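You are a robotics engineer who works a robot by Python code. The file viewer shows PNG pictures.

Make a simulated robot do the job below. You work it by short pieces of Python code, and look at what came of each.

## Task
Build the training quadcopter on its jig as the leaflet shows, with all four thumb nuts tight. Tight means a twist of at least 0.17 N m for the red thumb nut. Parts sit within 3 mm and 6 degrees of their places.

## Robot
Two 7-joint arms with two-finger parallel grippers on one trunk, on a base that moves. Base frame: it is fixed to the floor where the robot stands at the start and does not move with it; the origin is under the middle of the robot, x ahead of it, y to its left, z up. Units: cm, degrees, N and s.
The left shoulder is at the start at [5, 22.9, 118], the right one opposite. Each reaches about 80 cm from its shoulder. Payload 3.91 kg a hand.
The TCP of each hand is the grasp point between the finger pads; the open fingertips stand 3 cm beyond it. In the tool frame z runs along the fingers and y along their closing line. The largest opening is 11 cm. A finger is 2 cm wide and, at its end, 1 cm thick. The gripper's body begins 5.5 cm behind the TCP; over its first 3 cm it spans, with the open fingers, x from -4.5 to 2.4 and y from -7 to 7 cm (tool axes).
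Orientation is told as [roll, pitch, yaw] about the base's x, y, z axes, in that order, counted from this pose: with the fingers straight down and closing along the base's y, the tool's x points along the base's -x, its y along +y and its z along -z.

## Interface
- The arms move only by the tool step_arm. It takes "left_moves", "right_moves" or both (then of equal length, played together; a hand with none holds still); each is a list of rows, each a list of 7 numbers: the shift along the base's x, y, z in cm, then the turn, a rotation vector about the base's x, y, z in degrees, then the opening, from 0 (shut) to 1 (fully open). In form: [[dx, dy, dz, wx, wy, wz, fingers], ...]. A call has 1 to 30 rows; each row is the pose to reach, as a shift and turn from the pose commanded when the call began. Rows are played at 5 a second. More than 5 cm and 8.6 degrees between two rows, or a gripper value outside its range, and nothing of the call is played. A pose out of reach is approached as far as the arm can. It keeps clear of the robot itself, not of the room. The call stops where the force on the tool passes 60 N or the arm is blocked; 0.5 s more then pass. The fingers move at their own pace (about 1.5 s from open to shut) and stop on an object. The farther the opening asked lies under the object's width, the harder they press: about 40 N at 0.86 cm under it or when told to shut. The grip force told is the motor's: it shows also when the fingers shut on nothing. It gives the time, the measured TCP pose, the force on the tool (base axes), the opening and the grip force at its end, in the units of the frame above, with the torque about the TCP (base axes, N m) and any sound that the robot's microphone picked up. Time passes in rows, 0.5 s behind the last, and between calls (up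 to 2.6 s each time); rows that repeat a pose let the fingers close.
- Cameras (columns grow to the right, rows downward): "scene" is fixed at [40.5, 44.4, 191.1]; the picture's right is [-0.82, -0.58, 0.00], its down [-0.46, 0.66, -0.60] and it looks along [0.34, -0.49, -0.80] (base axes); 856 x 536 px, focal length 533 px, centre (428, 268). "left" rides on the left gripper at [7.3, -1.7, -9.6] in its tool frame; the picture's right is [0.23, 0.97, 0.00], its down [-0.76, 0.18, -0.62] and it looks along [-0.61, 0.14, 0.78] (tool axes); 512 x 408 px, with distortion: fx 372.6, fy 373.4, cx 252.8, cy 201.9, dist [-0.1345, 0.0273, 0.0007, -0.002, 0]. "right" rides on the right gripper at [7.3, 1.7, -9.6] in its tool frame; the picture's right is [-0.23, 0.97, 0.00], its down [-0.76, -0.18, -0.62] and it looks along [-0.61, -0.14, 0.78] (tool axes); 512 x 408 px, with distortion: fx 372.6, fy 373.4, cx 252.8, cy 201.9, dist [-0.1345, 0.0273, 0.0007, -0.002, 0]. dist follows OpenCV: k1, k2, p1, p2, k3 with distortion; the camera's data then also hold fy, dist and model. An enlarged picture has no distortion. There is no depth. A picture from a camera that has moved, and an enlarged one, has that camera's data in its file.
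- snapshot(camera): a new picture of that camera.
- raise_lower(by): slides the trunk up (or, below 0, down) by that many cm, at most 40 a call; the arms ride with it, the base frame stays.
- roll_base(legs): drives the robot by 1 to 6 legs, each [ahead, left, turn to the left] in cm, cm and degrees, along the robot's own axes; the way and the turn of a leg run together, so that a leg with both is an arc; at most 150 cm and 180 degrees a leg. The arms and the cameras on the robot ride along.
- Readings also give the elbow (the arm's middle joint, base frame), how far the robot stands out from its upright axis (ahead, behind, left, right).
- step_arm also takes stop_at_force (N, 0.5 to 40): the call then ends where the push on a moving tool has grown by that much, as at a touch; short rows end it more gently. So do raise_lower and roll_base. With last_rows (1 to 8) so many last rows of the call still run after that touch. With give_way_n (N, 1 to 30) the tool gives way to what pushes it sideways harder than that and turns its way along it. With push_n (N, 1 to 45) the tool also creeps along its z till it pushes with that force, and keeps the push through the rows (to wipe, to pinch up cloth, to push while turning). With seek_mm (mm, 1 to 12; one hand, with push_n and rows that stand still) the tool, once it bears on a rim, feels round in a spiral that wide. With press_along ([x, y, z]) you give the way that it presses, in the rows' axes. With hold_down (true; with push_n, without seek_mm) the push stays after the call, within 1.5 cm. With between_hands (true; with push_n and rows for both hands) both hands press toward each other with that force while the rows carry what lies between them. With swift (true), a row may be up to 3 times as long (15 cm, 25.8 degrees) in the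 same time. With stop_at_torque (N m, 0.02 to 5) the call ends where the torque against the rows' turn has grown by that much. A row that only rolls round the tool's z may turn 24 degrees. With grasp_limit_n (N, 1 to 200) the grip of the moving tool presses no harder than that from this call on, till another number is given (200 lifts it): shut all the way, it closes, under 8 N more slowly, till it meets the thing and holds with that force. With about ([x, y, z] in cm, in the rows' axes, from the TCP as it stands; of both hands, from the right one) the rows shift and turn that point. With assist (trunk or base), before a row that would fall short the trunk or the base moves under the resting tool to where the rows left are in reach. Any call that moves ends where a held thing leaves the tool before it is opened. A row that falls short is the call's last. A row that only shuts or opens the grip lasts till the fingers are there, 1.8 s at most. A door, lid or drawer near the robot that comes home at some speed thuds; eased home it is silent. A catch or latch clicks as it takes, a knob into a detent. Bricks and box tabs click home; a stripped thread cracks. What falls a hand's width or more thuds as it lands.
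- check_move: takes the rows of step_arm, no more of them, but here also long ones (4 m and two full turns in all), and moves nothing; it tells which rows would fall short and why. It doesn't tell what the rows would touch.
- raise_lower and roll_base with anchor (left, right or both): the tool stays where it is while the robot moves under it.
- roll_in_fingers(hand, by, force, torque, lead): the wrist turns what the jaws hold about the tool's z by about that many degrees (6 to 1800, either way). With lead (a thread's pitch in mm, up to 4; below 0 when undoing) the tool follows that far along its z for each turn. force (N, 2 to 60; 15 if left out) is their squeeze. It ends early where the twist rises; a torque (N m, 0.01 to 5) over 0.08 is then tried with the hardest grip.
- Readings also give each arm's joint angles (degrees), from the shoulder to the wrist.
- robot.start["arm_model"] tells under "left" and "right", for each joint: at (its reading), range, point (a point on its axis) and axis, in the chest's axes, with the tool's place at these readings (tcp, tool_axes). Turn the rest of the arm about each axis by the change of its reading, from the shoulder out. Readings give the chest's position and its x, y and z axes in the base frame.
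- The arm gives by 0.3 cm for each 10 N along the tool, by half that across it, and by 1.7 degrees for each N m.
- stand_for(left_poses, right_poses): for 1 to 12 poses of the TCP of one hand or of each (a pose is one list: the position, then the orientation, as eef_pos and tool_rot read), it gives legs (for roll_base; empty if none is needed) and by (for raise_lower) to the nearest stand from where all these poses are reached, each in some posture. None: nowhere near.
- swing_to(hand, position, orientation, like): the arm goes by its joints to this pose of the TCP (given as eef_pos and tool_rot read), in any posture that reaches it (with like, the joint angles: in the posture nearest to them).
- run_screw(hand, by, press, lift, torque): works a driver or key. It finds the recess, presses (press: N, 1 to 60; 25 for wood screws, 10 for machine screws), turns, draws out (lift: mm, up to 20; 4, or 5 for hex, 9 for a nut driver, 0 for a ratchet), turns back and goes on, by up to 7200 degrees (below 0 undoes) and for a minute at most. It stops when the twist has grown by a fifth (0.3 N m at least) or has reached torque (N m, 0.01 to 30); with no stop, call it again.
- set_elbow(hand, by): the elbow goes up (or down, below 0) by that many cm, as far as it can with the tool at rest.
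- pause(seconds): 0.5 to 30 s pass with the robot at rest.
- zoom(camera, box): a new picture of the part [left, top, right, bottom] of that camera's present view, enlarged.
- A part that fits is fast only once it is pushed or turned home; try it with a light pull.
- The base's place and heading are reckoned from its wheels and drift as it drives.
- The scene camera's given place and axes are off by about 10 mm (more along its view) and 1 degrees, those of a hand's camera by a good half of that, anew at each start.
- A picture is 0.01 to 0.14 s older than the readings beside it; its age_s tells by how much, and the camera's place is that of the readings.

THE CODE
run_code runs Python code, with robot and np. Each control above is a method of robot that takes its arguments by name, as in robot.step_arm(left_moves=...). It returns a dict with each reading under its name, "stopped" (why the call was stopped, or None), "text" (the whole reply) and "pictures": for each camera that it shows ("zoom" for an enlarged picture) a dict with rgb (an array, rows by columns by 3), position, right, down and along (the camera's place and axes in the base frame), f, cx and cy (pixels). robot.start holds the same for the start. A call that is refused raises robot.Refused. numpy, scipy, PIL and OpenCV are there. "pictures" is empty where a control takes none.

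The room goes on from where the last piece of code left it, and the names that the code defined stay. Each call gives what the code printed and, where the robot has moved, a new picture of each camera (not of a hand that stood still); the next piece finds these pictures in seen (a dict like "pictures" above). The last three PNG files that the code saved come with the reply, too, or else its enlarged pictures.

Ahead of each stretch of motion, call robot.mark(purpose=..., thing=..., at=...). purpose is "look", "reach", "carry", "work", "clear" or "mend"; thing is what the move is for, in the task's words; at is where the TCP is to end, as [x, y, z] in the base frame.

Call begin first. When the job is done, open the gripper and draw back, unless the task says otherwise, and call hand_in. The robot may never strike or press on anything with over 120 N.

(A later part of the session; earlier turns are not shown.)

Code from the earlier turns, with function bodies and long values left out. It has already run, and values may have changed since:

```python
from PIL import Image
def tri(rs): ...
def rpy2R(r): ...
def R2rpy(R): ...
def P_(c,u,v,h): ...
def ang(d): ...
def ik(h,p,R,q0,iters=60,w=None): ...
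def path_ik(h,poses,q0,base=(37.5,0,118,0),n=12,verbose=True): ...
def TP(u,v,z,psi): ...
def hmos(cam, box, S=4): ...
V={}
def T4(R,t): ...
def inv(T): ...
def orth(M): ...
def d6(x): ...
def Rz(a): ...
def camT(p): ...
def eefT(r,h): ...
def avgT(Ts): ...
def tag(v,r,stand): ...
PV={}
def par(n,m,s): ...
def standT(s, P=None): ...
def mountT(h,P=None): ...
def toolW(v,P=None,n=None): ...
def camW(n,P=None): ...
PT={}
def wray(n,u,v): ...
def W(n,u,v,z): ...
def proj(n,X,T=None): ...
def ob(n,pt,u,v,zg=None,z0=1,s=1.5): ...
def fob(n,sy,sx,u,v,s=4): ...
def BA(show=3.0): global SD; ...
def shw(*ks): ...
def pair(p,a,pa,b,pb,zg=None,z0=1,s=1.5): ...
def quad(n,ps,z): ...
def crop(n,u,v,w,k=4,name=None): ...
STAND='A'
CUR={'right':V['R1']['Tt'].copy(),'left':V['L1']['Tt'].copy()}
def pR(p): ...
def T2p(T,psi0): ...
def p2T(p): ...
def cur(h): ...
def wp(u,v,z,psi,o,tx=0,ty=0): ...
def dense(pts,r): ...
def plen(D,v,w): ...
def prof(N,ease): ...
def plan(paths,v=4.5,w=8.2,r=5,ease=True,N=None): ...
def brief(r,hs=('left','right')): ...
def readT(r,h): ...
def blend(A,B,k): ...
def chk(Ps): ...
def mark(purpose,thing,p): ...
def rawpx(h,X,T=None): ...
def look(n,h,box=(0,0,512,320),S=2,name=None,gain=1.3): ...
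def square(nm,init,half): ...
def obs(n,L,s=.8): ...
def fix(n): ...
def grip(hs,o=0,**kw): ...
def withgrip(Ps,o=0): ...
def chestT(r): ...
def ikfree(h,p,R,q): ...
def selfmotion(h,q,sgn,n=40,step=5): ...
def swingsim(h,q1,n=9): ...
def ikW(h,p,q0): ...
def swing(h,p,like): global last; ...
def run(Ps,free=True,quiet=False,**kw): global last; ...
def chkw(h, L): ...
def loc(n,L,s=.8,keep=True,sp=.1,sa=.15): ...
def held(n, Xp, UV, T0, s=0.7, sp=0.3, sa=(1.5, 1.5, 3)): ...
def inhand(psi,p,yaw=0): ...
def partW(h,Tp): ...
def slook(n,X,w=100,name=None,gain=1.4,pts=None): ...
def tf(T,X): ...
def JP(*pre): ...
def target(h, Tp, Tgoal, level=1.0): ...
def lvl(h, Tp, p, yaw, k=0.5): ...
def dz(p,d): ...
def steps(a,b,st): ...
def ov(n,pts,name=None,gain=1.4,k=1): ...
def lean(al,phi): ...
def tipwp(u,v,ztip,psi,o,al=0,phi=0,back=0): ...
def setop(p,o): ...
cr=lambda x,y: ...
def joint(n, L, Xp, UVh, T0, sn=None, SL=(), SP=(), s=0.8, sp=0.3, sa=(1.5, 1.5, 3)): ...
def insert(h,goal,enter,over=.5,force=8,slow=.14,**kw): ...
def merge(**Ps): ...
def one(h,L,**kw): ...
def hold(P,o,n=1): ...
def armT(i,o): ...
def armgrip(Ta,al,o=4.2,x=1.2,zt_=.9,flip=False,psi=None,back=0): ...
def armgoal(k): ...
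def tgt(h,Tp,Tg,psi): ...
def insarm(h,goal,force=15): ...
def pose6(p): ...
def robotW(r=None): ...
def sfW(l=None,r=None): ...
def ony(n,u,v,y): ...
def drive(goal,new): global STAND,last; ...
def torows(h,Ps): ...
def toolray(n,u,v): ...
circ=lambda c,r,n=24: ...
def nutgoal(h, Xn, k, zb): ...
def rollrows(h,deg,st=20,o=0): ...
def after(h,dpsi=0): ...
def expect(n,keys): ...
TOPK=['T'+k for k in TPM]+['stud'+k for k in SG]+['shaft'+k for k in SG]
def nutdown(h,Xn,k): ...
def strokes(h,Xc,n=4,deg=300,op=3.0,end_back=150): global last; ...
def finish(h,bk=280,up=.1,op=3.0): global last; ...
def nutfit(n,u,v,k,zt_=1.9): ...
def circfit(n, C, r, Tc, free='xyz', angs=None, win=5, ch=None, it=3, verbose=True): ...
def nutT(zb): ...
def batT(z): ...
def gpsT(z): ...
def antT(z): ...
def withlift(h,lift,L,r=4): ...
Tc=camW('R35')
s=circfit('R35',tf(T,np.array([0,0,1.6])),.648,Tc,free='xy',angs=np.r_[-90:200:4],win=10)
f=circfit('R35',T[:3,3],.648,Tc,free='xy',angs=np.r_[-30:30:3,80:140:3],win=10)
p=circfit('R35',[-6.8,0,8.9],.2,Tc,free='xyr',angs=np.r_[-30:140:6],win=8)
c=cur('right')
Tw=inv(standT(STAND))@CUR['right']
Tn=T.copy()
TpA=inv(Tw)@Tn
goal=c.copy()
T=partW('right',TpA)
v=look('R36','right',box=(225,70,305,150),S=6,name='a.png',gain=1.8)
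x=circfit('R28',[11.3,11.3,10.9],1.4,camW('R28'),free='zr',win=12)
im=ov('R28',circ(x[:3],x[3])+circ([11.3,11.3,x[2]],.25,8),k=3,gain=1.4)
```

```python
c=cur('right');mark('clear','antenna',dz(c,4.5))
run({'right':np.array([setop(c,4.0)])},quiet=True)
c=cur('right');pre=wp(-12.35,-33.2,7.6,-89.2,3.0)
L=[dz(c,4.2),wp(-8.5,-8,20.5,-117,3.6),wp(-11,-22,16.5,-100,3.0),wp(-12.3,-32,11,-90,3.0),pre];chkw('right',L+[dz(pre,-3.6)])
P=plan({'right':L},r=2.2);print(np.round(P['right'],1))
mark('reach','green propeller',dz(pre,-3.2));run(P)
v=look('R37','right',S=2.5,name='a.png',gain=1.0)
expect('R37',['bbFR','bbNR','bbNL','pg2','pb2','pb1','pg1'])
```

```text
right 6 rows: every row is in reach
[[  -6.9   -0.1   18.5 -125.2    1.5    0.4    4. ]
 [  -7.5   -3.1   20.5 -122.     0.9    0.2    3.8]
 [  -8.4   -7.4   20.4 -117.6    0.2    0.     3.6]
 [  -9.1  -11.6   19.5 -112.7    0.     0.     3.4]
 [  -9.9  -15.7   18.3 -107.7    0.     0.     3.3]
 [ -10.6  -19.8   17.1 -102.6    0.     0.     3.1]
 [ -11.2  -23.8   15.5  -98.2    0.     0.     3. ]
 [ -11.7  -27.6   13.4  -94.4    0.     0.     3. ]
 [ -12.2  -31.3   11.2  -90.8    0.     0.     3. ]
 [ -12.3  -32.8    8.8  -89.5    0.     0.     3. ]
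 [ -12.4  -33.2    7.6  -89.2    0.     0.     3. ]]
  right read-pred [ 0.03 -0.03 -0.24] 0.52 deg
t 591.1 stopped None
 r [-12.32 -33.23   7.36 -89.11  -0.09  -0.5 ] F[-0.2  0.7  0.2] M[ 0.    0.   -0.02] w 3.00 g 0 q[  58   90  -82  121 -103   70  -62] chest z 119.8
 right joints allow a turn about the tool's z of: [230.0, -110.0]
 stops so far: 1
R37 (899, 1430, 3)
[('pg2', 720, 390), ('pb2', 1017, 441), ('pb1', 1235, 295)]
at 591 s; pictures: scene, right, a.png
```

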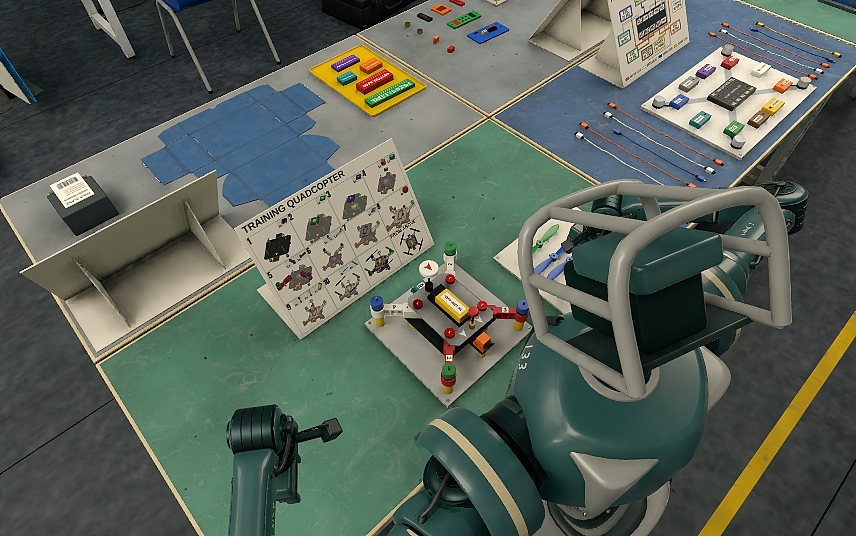

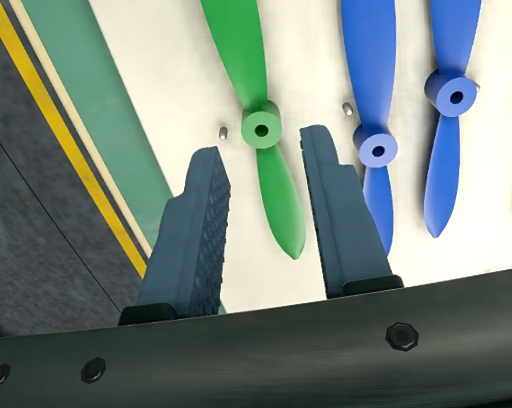

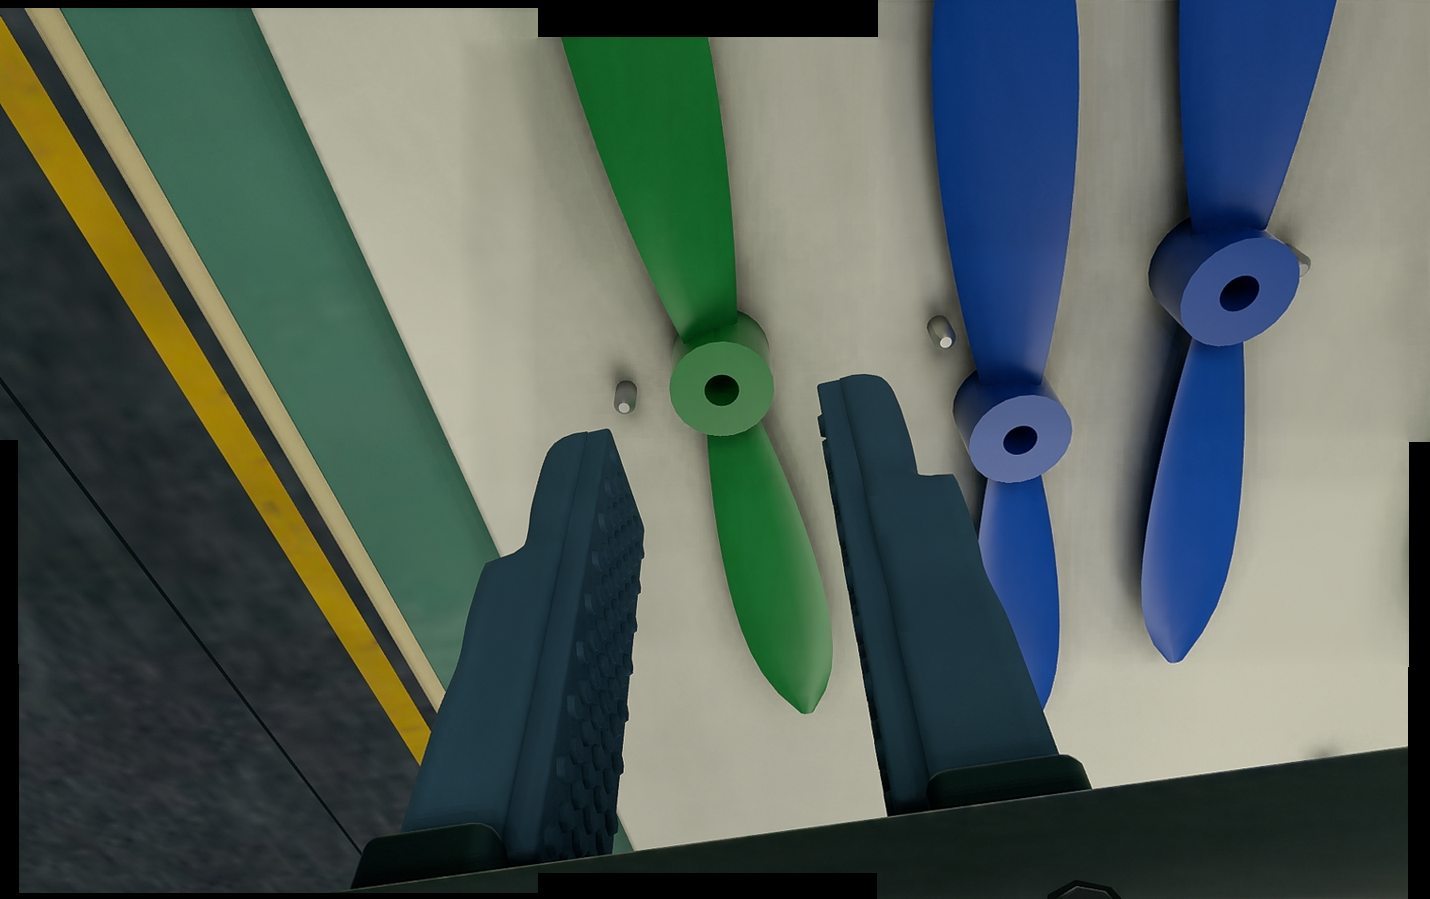

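```python
obs('R37',[('pg2',721.7,390),('pb2',1020,440),('pb1',1239.5,293.5)],s=.8);BA();fix('R37');print(PV['dvR37'],PT['pg2'](PV),PT['pb2'](PV))
Tc=camW('R37')
print('pin g2',tri([wray('R37',624,407.5),wray('R25',838,482)]),'pin b2',tri([wray('R37',946,342),wray('R25',986,413),wray('s3',489,291)]),'pin b1',tri([wray('R37',1303,270),wray('R25',1149,337),wray('s3',369,206)]))
v=look('R38','right',box=(200,95,370,175),S=6);v['Tt']=V['R37']['Tt'];PV['dvR38']=PV['dvR37']
hb=circfit('R38',PT['pg2'](PV),.898,Tc,free='xyz',win=6)
circfit('R38',np.r_[PT['pb2'](PV)[:2],.7],.898,Tc,free='z',angs=np.r_[125:180:3],win=10)
for z in (1.2,1.3,1.4,1.5):
    print(z,W('R37',624,407.5,z),W('R37',946,342,z))
b1=circfit('R38',np.r_[W('R37',624,407.5,1.35)[:2],.7],.2,Tc,free='xy',angs=np.r_[10:170:8],win=10)
b2=circfit('R38',np.r_[W('R37',946,342,1.35)[:2],.7],.2,Tc,free='xy',angs=np.r_[40:200:8],win=10)
ov('R38',circ(hb[:3],.898)+circ(b1[:3],.2,10)+circ(b2[:3],.2,10),'a.png',k=1.5,gain=1.2);
```

```text
rms 0.5514607940739111 fing 3.0183462677364896
fix right [-12.36 -33.23   7.42 -89.16  -0.07  -0.35   3.  ]
[-0.01 -0.03  0.03  0.01 -0.    0.02] [-12.36 -33.2    2.12] [ -7.37 -35.34   2.12]
pin g2 (array([-14.17, -33.35,   1.72]), array([0.01, 0.01])) pin b2 (array([ -8.38, -33.62,   1.26]), array([0.03, 0.02, 0.02])) pin b1 (array([ -2.58, -33.55,   1.33]), array([0.04, 0.02, 0.05]))
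R38 (499, 1046, 3)
R38 [-12.368, -33.186, 2.14, 0.898] n 72 med 0.25
R38 [-7.369, -35.342, 0.692, 0.898] n 19 med 0.35
1.2 [-14.3  -33.63   1.2 ] [ -8.39 -33.62   1.2 ]
1.3 [-14.27 -33.58   1.3 ] [ -8.4  -33.57   1.3 ]
1.4 [-14.25 -33.53   1.4 ] [ -8.42 -33.52   1.4 ]
1.5 [-14.23 -33.47   1.5 ] [ -8.44 -33.47   1.5 ]
R38 [-14.261, -33.518, 0.7, 0.2] n 20 med 0.12
R38 [-8.43, -33.514, 0.7, 0.2] n 20 med 0.13
at 591 s; pictures: a.png
```

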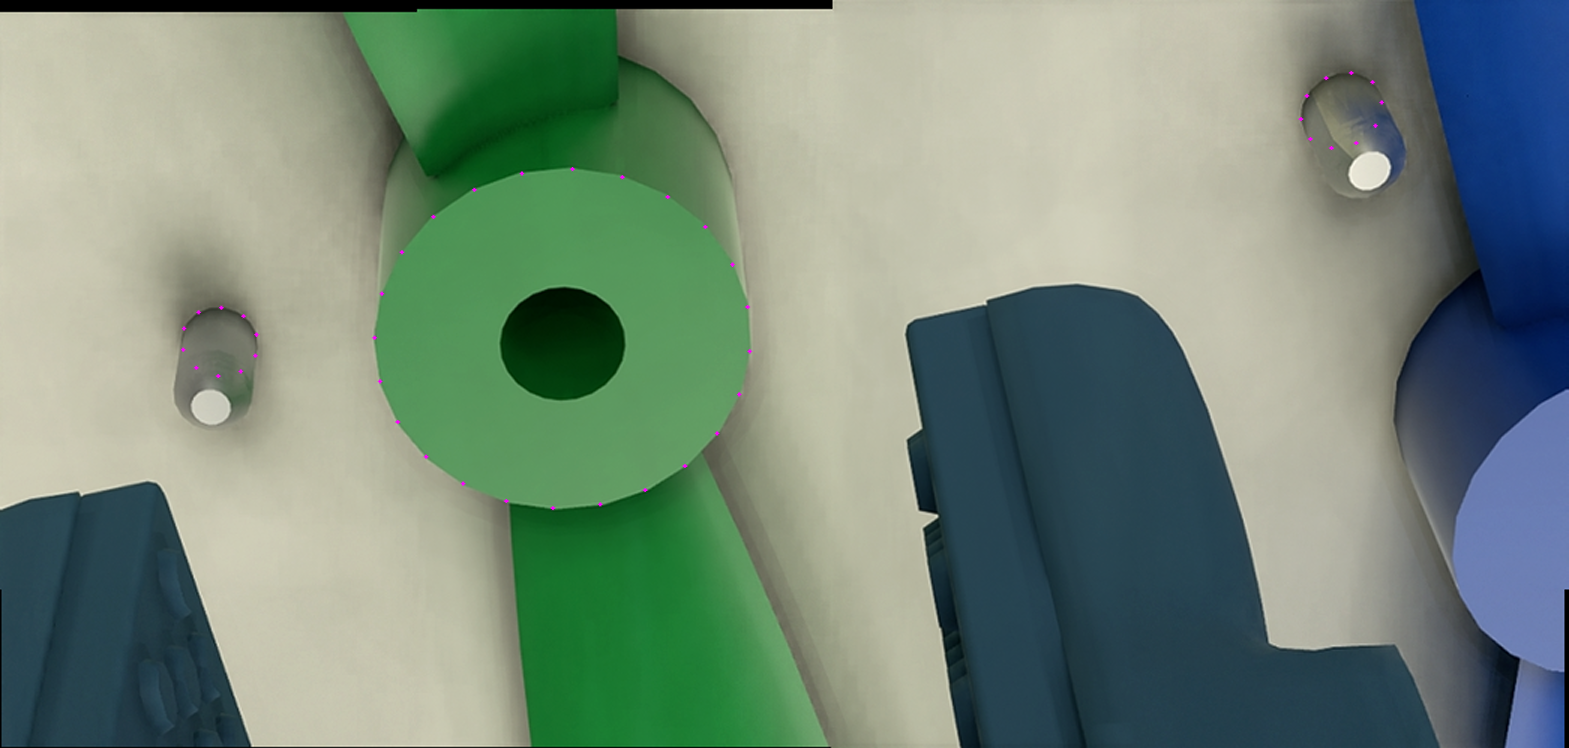

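```python
print(PV['fing'])
g=wp(-12.365,-33.19,4.55,-89.2,3.0);mark('reach','green propeller',g)
c=cur('right');rows=steps(c,dz(g,.5),.6)+[dz(g,.2),g]
run({'right':np.array(rows)},stop_at_force=3)
v=look('R39','right',box=(200,105,330,215),S=5);Tc=camW('R39')
hb=circfit('R39',[-12.365,-33.19,2.13],.898,Tc,free='xyz',win=14,angs=np.r_[30:150:3,200:340:3])
Tw=toolW(V['R39'],None,'R39');print('hub top in tool',tf(inv(Tw),hb[:3]))
ov('R39',circ(hb[:3],.898),'a.png',k=1.5,gain=1.2);
```

```text
[0.96 2.98]
  right read-pred [ 0.04 -0.16  0.07] 0.32 deg
t 592.8 stopped None
 r [-12.33 -33.35   4.62 -89.22   0.3   -0.1 ] F[ 0.4  0.6 -0.3] M[0.03 0.   0.01] w 3.00 g 0 q[  56   87  -84  119 -106   66  -61] chest z 119.8
 right joints allow a turn about the tool's z of: [230.0, -110.0]
 stops so far: 1
R39 (560, 660, 3)
R39 [-12.391, -33.216, 2.036, 0.898] n 86 med 0.25
hub top in tool [ 0.04 -0.03  2.56]
at 593 s; pictures: scene, right, a.png
```

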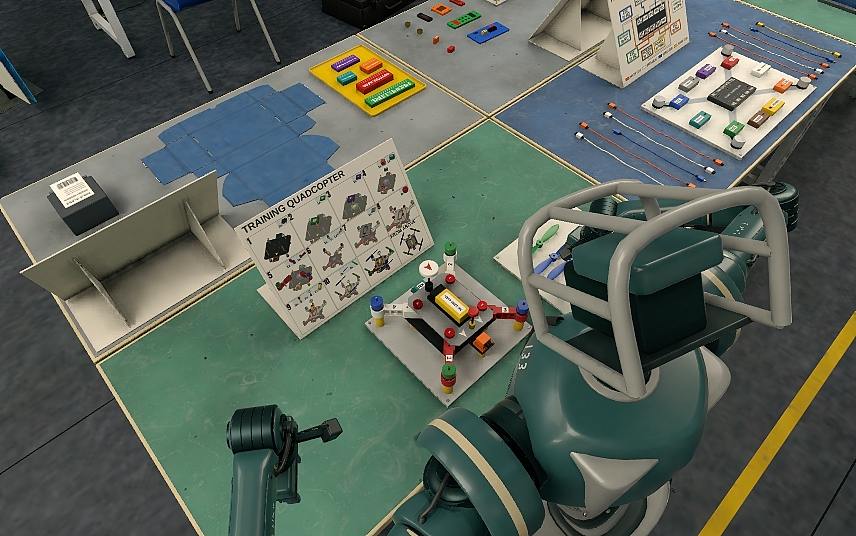

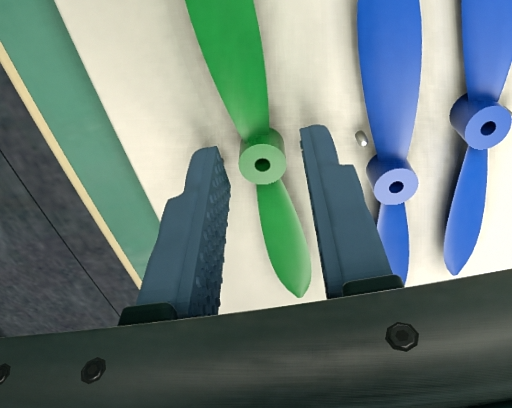

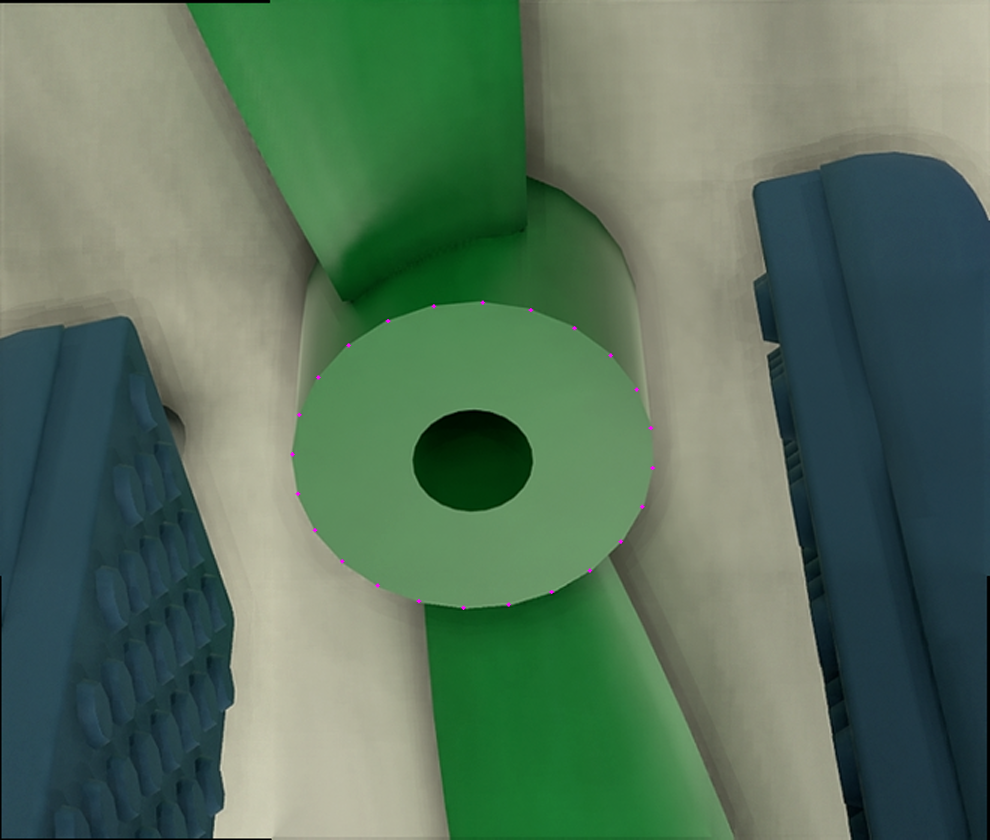

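```python
g2=dz(g,-.16)
run({'right':np.array([g2,setop(g2,0)])})
v=look('R40','right',box=(200,105,330,215),S=5);Tc=camW('R40')
hb=circfit('R40',[-12.365,-33.19,2.1],.898,Tc,free='xyz',win=14,angs=np.r_[40:140:3,220:320:3])
ho=circfit('R40',hb[:3],.29,Tc,free='xyr',win=6)
Tw=toolW(V['R40'],None,'R40');print('hub top in tool',tf(inv(Tw),hb[:3]))
ov('R40',circ(hb[:3],.898),'a.png',k=1.5,gain=1.2);
```

```text
right read-pred [-0.09  0.02  0.15] 0.57 deg
t 593.4 stopped None
 r [-12.46 -33.17   4.54 -89.02  -0.21   0.5 ] F[-1.9 -0.3  3.1] M[0.   0.09 0.02] w 1.62 g 40 q[  56   87  -84  119 -106   67  -60] chest z 119.8
 right joints allow a turn about the tool's z of: [230.0, -110.0]
 stops so far: 1
R40 (560, 660, 3)
R40 [-12.418, -33.21, 1.982, 0.898] n 68 med 0.24
R40 [-12.417, -33.21, 1.982, 0.299] n 72 med 0.03
hub top in tool [-0.05 -0.02  2.5 ]
at 593 s; pictures: scene, right, a.png
```

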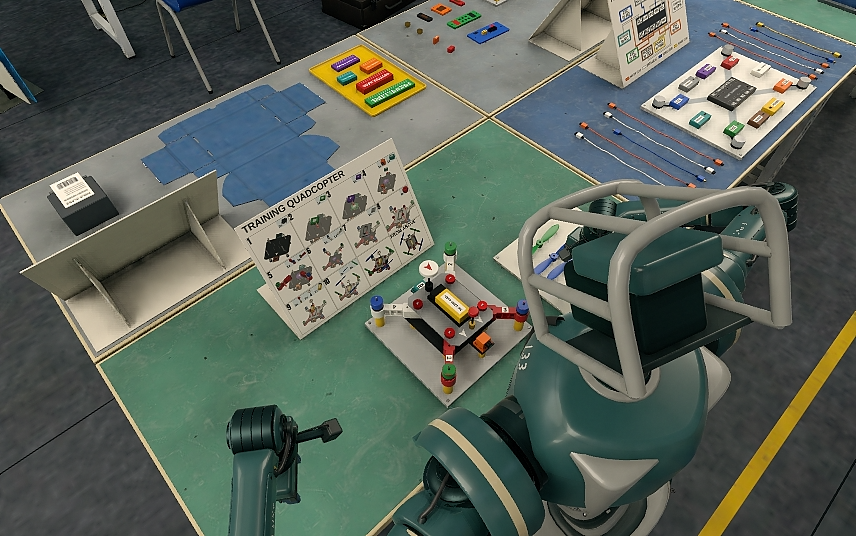

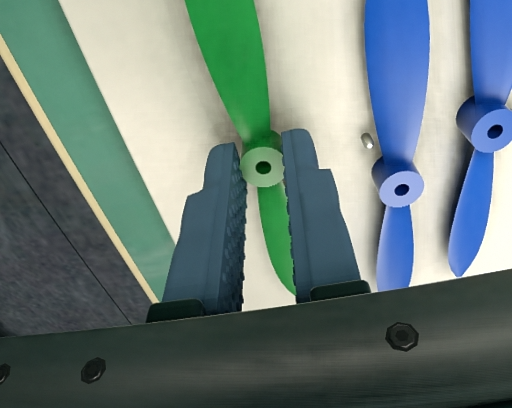

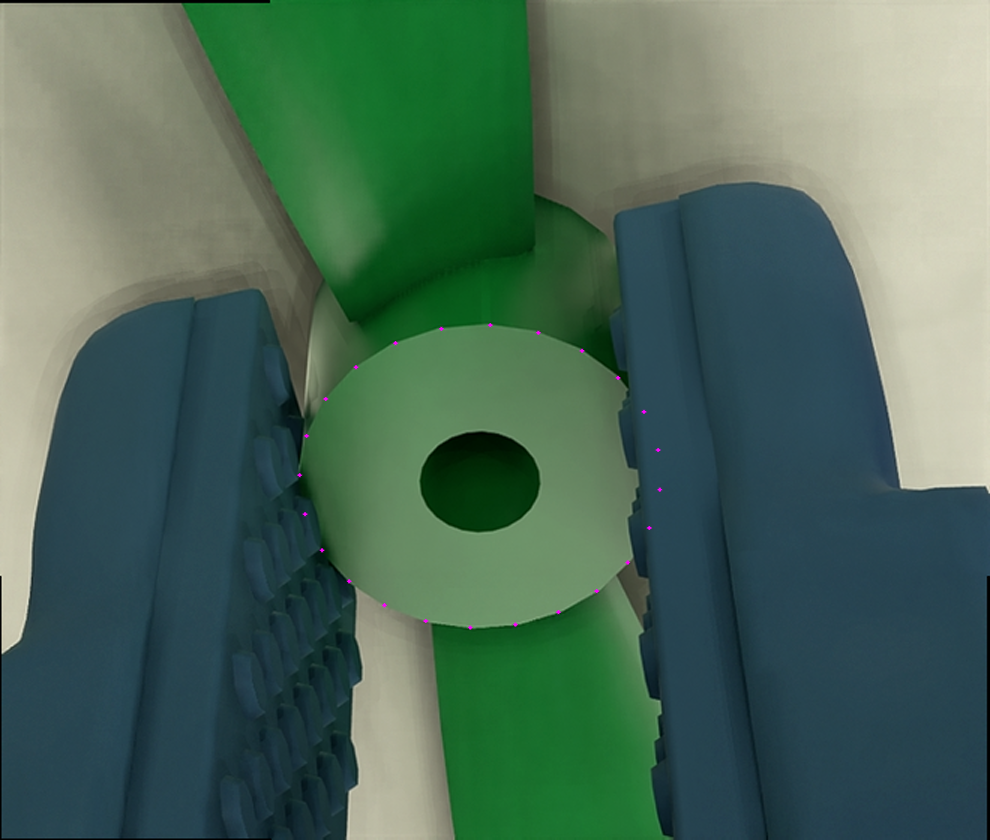

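```python
Xh=np.array([-.03,-.02,2.47])
def propT(k,zb,psi,Xh):
    p=wp(0,0,0,psi,0);s=PT['shaft'+k](PV);p[:3]=np.array([s[0],s[1],zb+1.4])-pR(p)@Xh;return p
c=cur('right');g=propT('NL',13.05,-135,Xh);mark('carry','green propeller',dz(g,-2.05))
lift=np.array([dz(c,d) for d in (.4,1.2,2.6)])
L=[dz(c,7),wp(-12.2,-20,20.5,-98,0),wp(-11.6,5,22,-129,0),dz(g,2),g]
chkw('right',L+[dz(g,-2.6)])
P=withlift('right',lift,L);print(np.round(P,1));run({'right':P})
v=look('R41','right',S=2.5,name='a.png',gain=1.3)
expect('R41',TOPK+['boltFR','boltFL','boltNL','boltNR','postNL'])
```

```text
right 6 rows: every row is in reach
[[ -12.4  -33.2    4.8  -89.2    0.     0.     0. ]
 [ -12.4  -33.2    5.6  -89.2    0.     0.     0. ]
 [ -12.4  -33.2    7.   -89.2    0.     0.     0. ]
 [ -12.4  -33.     9.1  -89.3    0.     0.     0. ]
 [ -12.3  -31.    12.8  -90.7    0.     0.     0. ]
 [ -12.3  -27.6   15.3  -93.     0.     0.     0. ]
 [ -12.3  -24.    17.7  -95.3    0.     0.     0. ]
 [ -12.2  -20.3   19.8  -98.2    0.     0.     0. ]
 [ -12.1  -16.2   20.7 -102.7    0.     0.     0. ]
 [ -12.   -12.    21.  -108.     0.     0.     0. ]
 [ -11.9   -7.7   21.2 -113.3    0.     0.     0. ]
 [ -11.8   -3.4   21.5 -118.5    0.     0.     0. ]
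 [ -11.7    0.8   21.7 -123.8    0.     0.     0. ]
 [ -11.6    5.    21.5 -128.8    0.     0.     0. ]
 [ -11.4    9.    20.  -132.8    0.     0.     0. ]
 [ -11.3   11.    18.2 -134.7    0.     0.     0. ]
 [ -11.3   11.3   16.9 -135.     0.     0.     0. ]]
  right read-pred [-0.17  0.03  0.13] 0.18 deg
t 597.2 stopped None
 r [ -11.49   11.33   17.05 -135.12   -0.     -0.14] F[ 0.1 -0.4  1.4] M[-0.02  0.    0.  ] w 1.61 g 40 q[ 84   7 -88 114 -95  94  58] chest z 119.6
 right joints allow a turn about the tool's z of: [120.0, -230.0]
 stops so far: 1
R41 (899, 1430, 3)
[('TtL', 1185, 391), ('TtR', 1340, 499), ('TwLo', 1234, 300), ('TwLi', 1285, 339), ('TwRi', 1394, 423), ('TnL', 1240, 338), ('TnR', 1396, 455), ('ThNL', 1212, 209), ('studNL', 1248, 241), ('shaftNL', 728, 402), ('boltNL', 629, 224), ('boltNR', 1283, 617), ('postNL', 724, 265)]
at 597 s; pictures: scene, right, a.png
```

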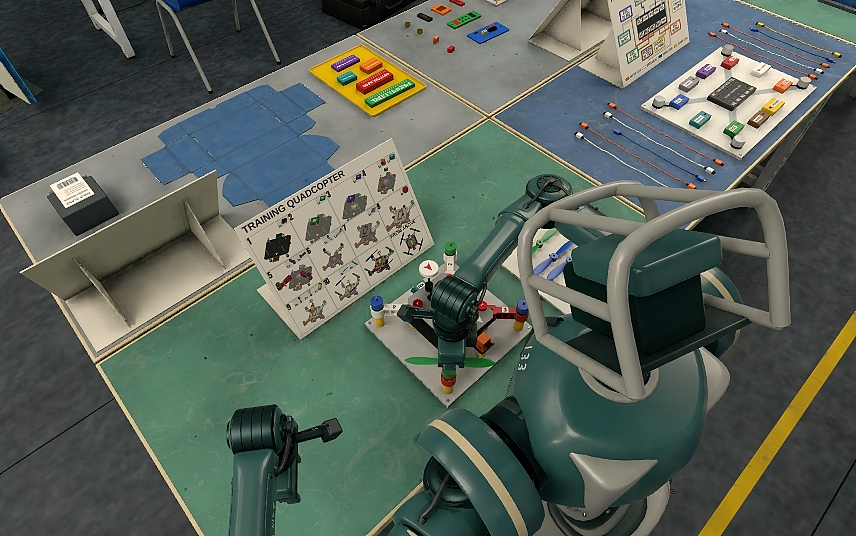

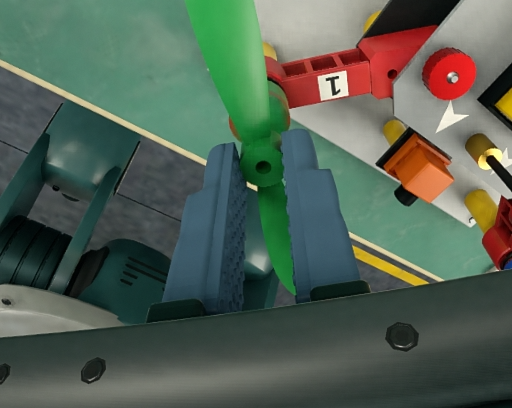

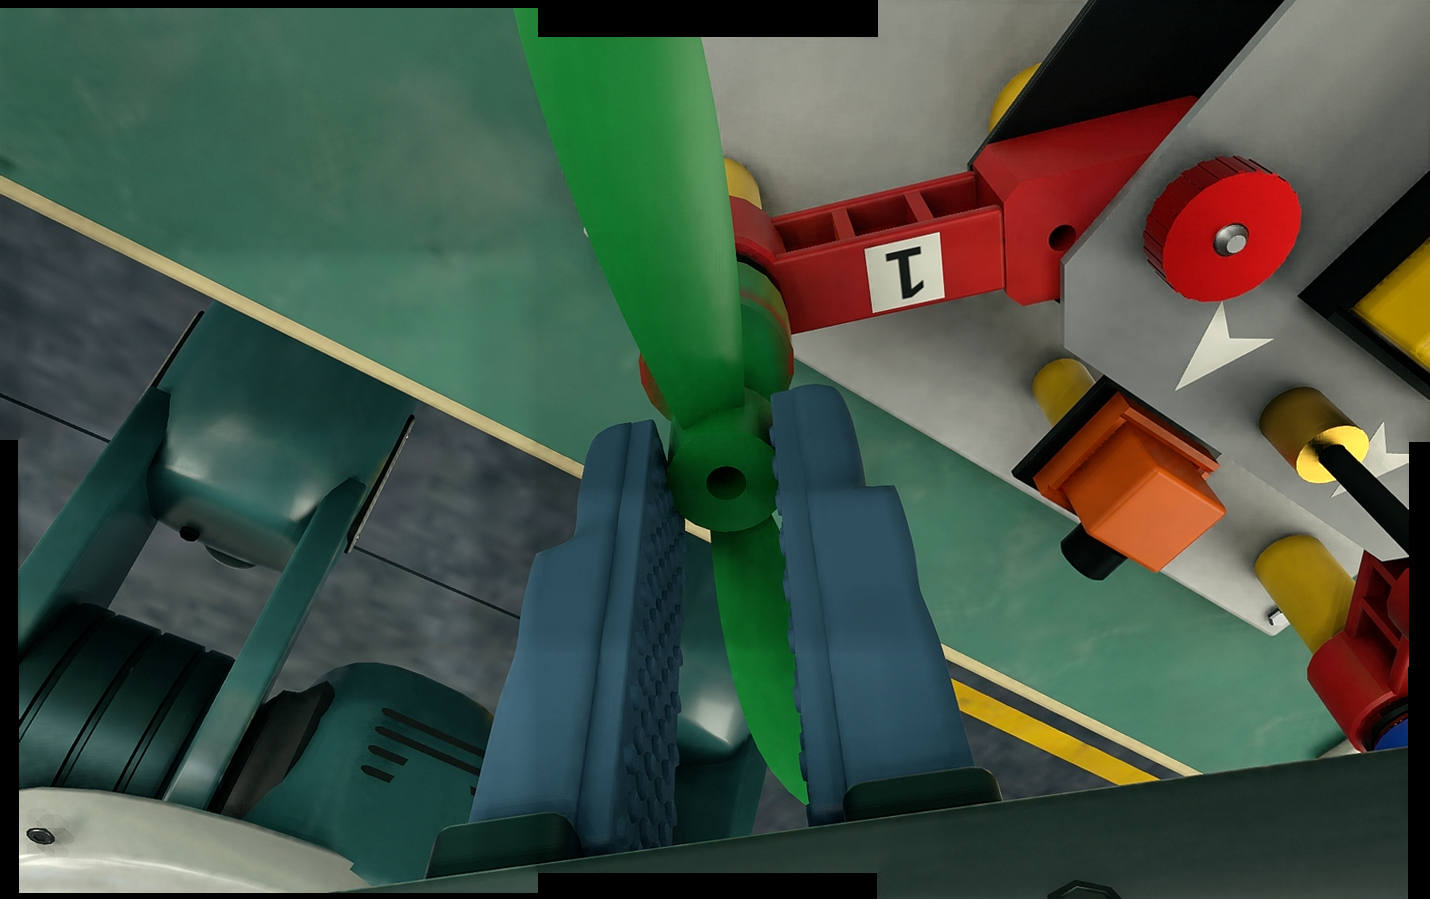

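```python
loc('R41',[('TtL',1175.5,391),('TwLo',1222,302),('TwLi',1274,339),('TnL',1229,339),('studNL',1236.5,243),('TwRi',1383,422),('TtR',1332,498)],keep=False)
v=look('R42','right',box=(205,80,325,200),S=5);v['Tt']=V['R41']['Tt'];PV['dvR42']=PV['dvR41'];Tc=camW('R42')
Tw=toolW(V['R41'],None,'R41');H=tf(Tw,Xh)
hb=circfit('R42',H,.298,Tc,free='xy',win=8);print('hub',H,hb,'in tool',tf(inv(Tw),hb[:3]))
S_=PT['shaftNL'](PV);print(S_)
m=circfit('R42',[S_[0],S_[1],10.88],1.4,Tc,free='xyr',angs=np.r_[-70:20:3,115:165:3],win=12)
ov('R42',circ(hb[:3],.898)+circ([S_[0],S_[1],10.88],1.4,36),'a.png',k=1.8,gain=1.6)
slook('s1',[-11.3,11.3,12],40,'b.png',gain=1.8,pts=circ([S_[0],S_[1],10.88],1.4,24)+circ([hb[0],hb[1],hb[2]-1.4],.9,16)+circ([S_[0],S_[1],11],.25,8))
```

```text
R41 dv [ 0.05  0.14 -0.08 -0.12  0.01  0.15] res [[-0.0, 0.3], [1.1, -0.9], [0.1, 0.6], [0.9, -0.1], [-0.9, -0.2], [0.5, 0.0], [-1.7, 0.3]]
fix right [ -11.28   11.28   17.04 -135.24   -0.09   -0.19    0.  ]
R42 (613, 615, 3)
R42 [-11.295, 11.258, 14.573, 0.298] n 72 med 0.15
hub [-11.31  11.26  14.57] [-11.29  11.26  14.57   0.3 ] in tool [-0.03 -0.01  2.47]
[-11.36  11.29  12.06]
R42 [-11.297, 11.409, 10.88, 1.388] n 46 med 0.48
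at 597 s; pictures: a.png, b.png
```

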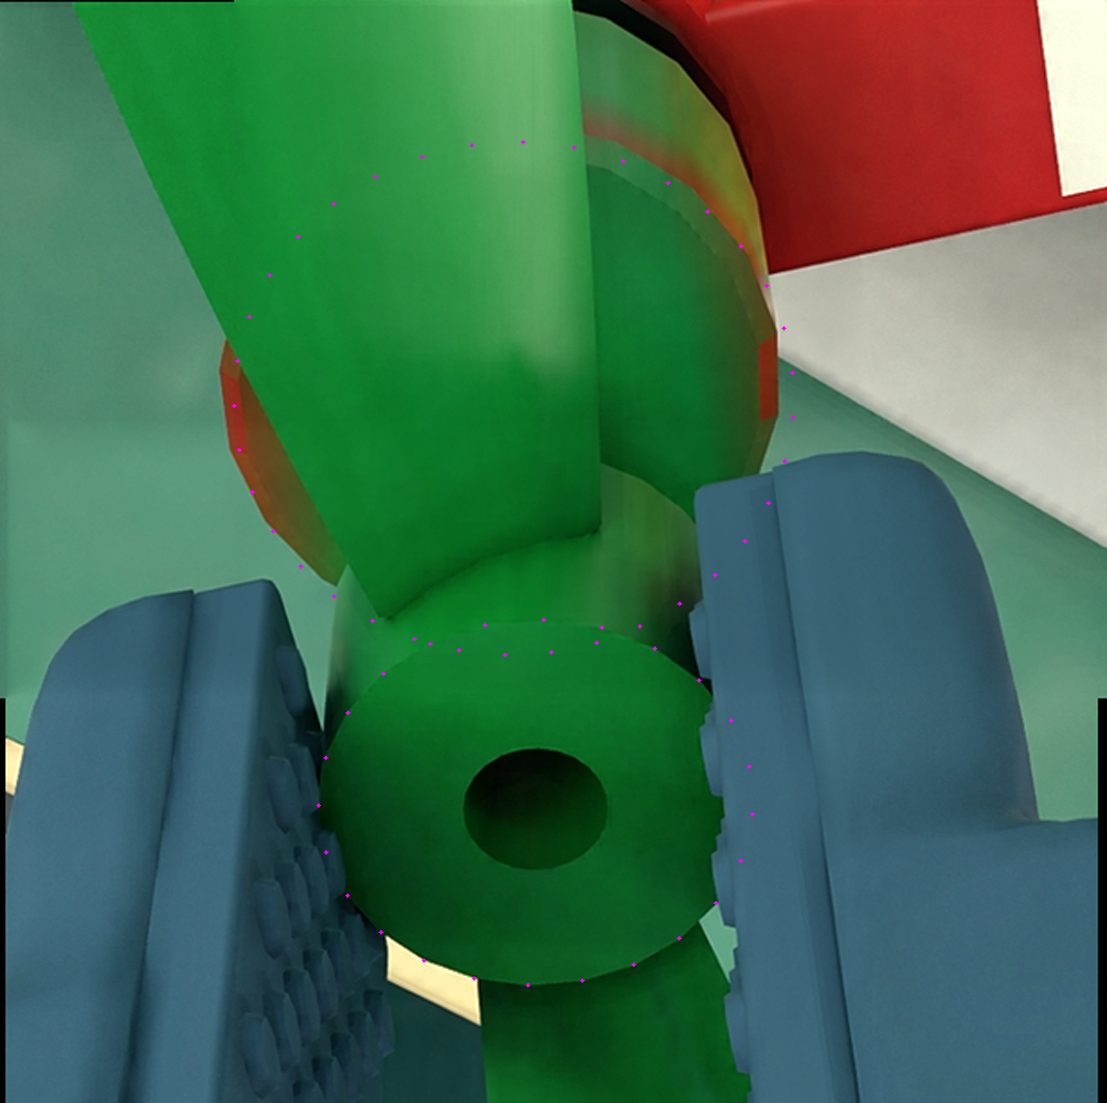

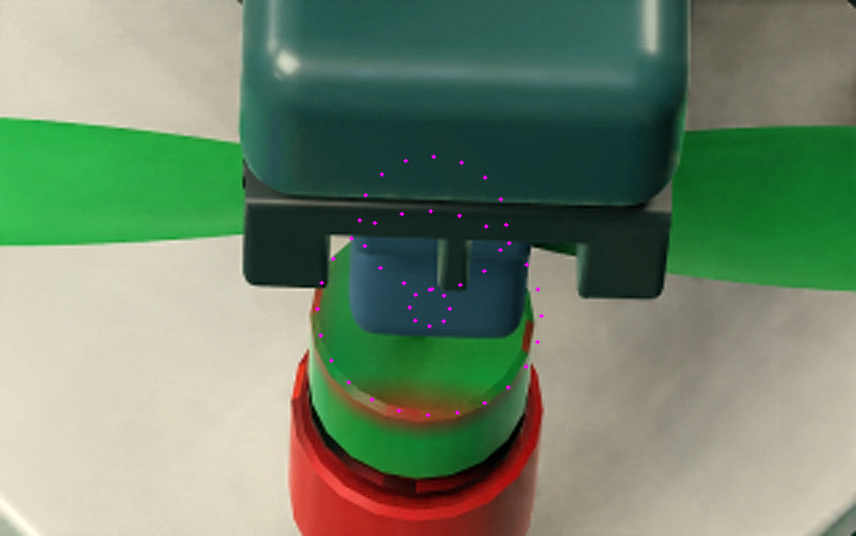

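```python
c=cur('right');goal=c.copy();goal[:3]+=np.array([-11.31,11.395,12.4])-hb[:3];mark('carry','green propeller',goal)
insert('right',goal,1.05,over=.5,force=7)
Tw=inv(standT(STAND))@CUR['right'];print('hub top',tf(Tw,Xh))
v=look('R43','right',box=(205,80,325,200),S=5,name='a.png',gain=1.6)
slook('s1',[-11.3,11.3,12],60,'b.png',gain=1.8)
```

```text
16 rows; goal [ -11.3    11.41   14.87 -135.24   -0.09   -0.19    0.  ]
  right read-pred [-0.12  0.1   0.32] 0.26 deg
t 600.8 stopped stopped in row 15 (right hand): the force on the tool changed by as much as was asked; the commanded pose now lies on the row's line, as far along as the tool got
 r [ -11.42   11.52   14.69 -135.01   -0.07   -0.07] F[-0.  -0.5  0.3] M[-0.01  0.06 -0.02] w 1.61 g 40 q[ 82   7 -91 114 -98  92  57] chest z 119.6
 right joints allow a turn about the tool's z of: [120.0, -230.0]
 heard: snap
 stops so far: 1
 stopped in row 15 (right hand): the force on the tool changed by as much as was asked; the commanded pose now lies on the row's line, as far along as the tool got
hub top [-11.45  11.51  12.22]
R43 (613, 615, 3)
at 601 s; pictures: scene, right, a.png, b.png
```

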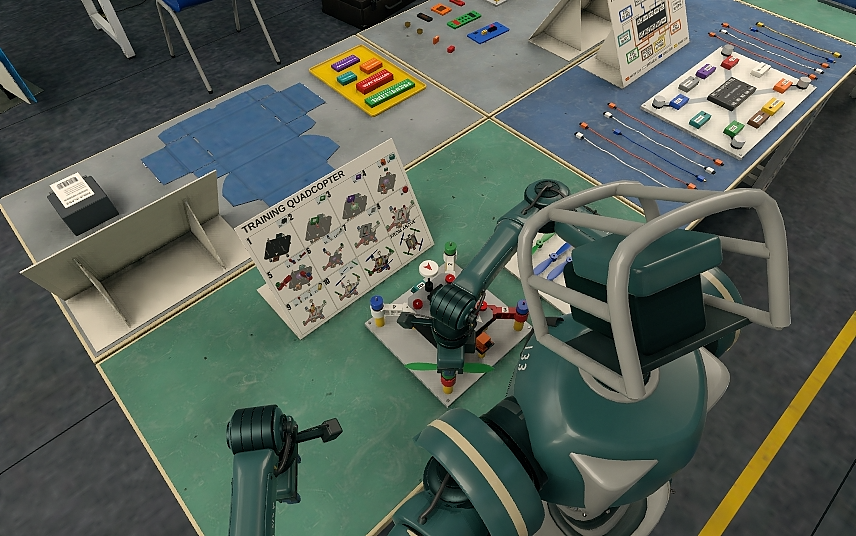

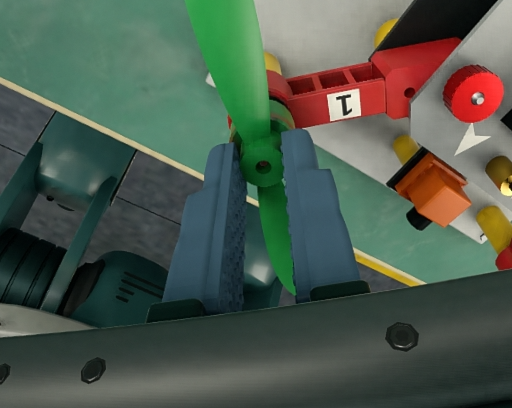

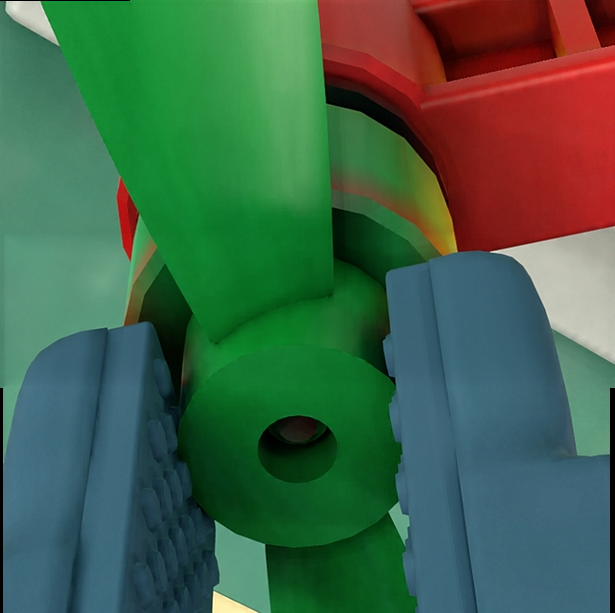

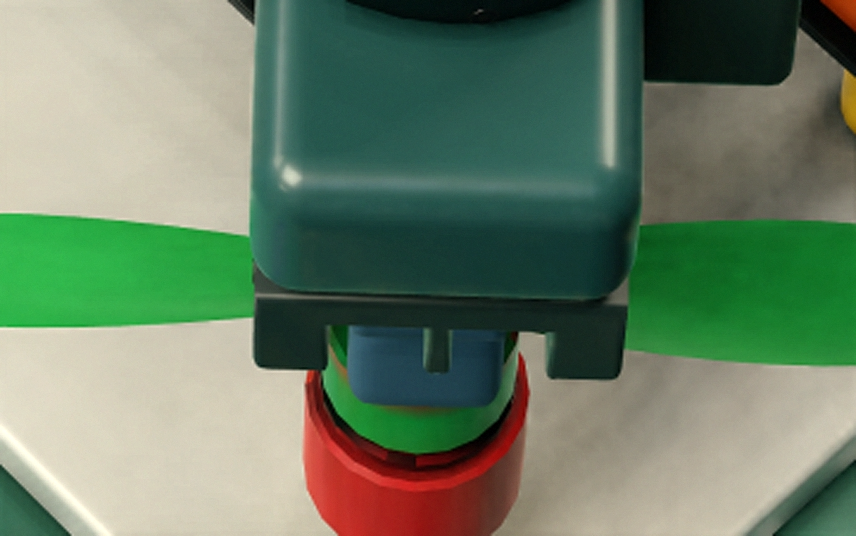

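```python
c=cur('right');mark('clear','green propeller',dz(c,3.5))
run({'right':np.array([setop(c,3.0)])},quiet=True)
c=cur('right');pre=wp(-7.37,-35.34,7.2,-89.9,2.6)
L=[dz(c,3.6),wp(-11.4,3,19,-127,3.0),wp(-10.5,-14,18,-108,2.8),wp(-7.6,-33.5,11,-91,2.6),pre];chkw('right',L+[dz(pre,-3.2)])
P=plan({'right':L},r=2.2);print(np.round(P['right'],1))
mark('reach','blue propeller',dz(pre,-3.1));run(P)
v=look('R44','right',S=2.5,name='a.png',gain=1.0)
expect('R44',['bbFR','bbNR','bbNL','pb2','pb1','pg1'])
slook('s1',[-9,8,11],130,'b.png',gain=1.5)
```

```text
right 6 rows: every row is in reach
[[ -11.4   11.4   16.8 -134.9   -0.1   -0.1    3. ]
 [ -11.4    8.    18.6 -131.7   -0.    -0.     3. ]
 [ -11.4    3.7   18.9 -127.6   -0.    -0.     3. ]
 [ -11.2   -0.6   18.8 -123.     0.     0.     3. ]
 [ -11.    -4.9   18.5 -118.2    0.     0.     2.9]
 [ -10.8   -9.1   18.3 -113.4    0.     0.     2.9]
 [ -10.5  -13.4   18.  -108.7    0.     0.     2.8]
 [ -10.   -17.5   16.8 -105.     0.     0.     2.8]
 [  -9.4  -21.5   15.3 -101.5    0.     0.     2.7]
 [  -8.8  -25.5   13.9  -98.     0.     0.     2.7]
 [  -8.2  -29.5   12.5  -94.5    0.     0.     2.6]
 [  -7.6  -33.3   10.7  -91.3    0.     0.     2.6]
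 [  -7.4  -34.8    8.4  -90.2    0.     0.     2.6]
 [  -7.4  -35.3    7.2  -89.9    0.     0.     2.6]]
  right read-pred [-0.02  0.02  0.03] 0.01 deg
t 604.7 stopped None
 r [ -7.39 -35.32   7.23 -89.91   0.     0.  ] F[-0.4 -1.3 -0.1] M[ 0.05 -0.03 -0.02] w 2.64 g 0 q[ 68  82 -87 110 -99  73 -66] chest z 119.6
 right joints allow a turn about the tool's z of: [230.0, -100.0]
 stops so far: 1
R44 (899, 1430, 3)
[('bbFR', 1356, 809), ('pb2', 724, 397), ('pb1', 917, 236), ('pg1', 1285, 212)]
at 605 s; pictures: scene, right, a.png, b.png
```

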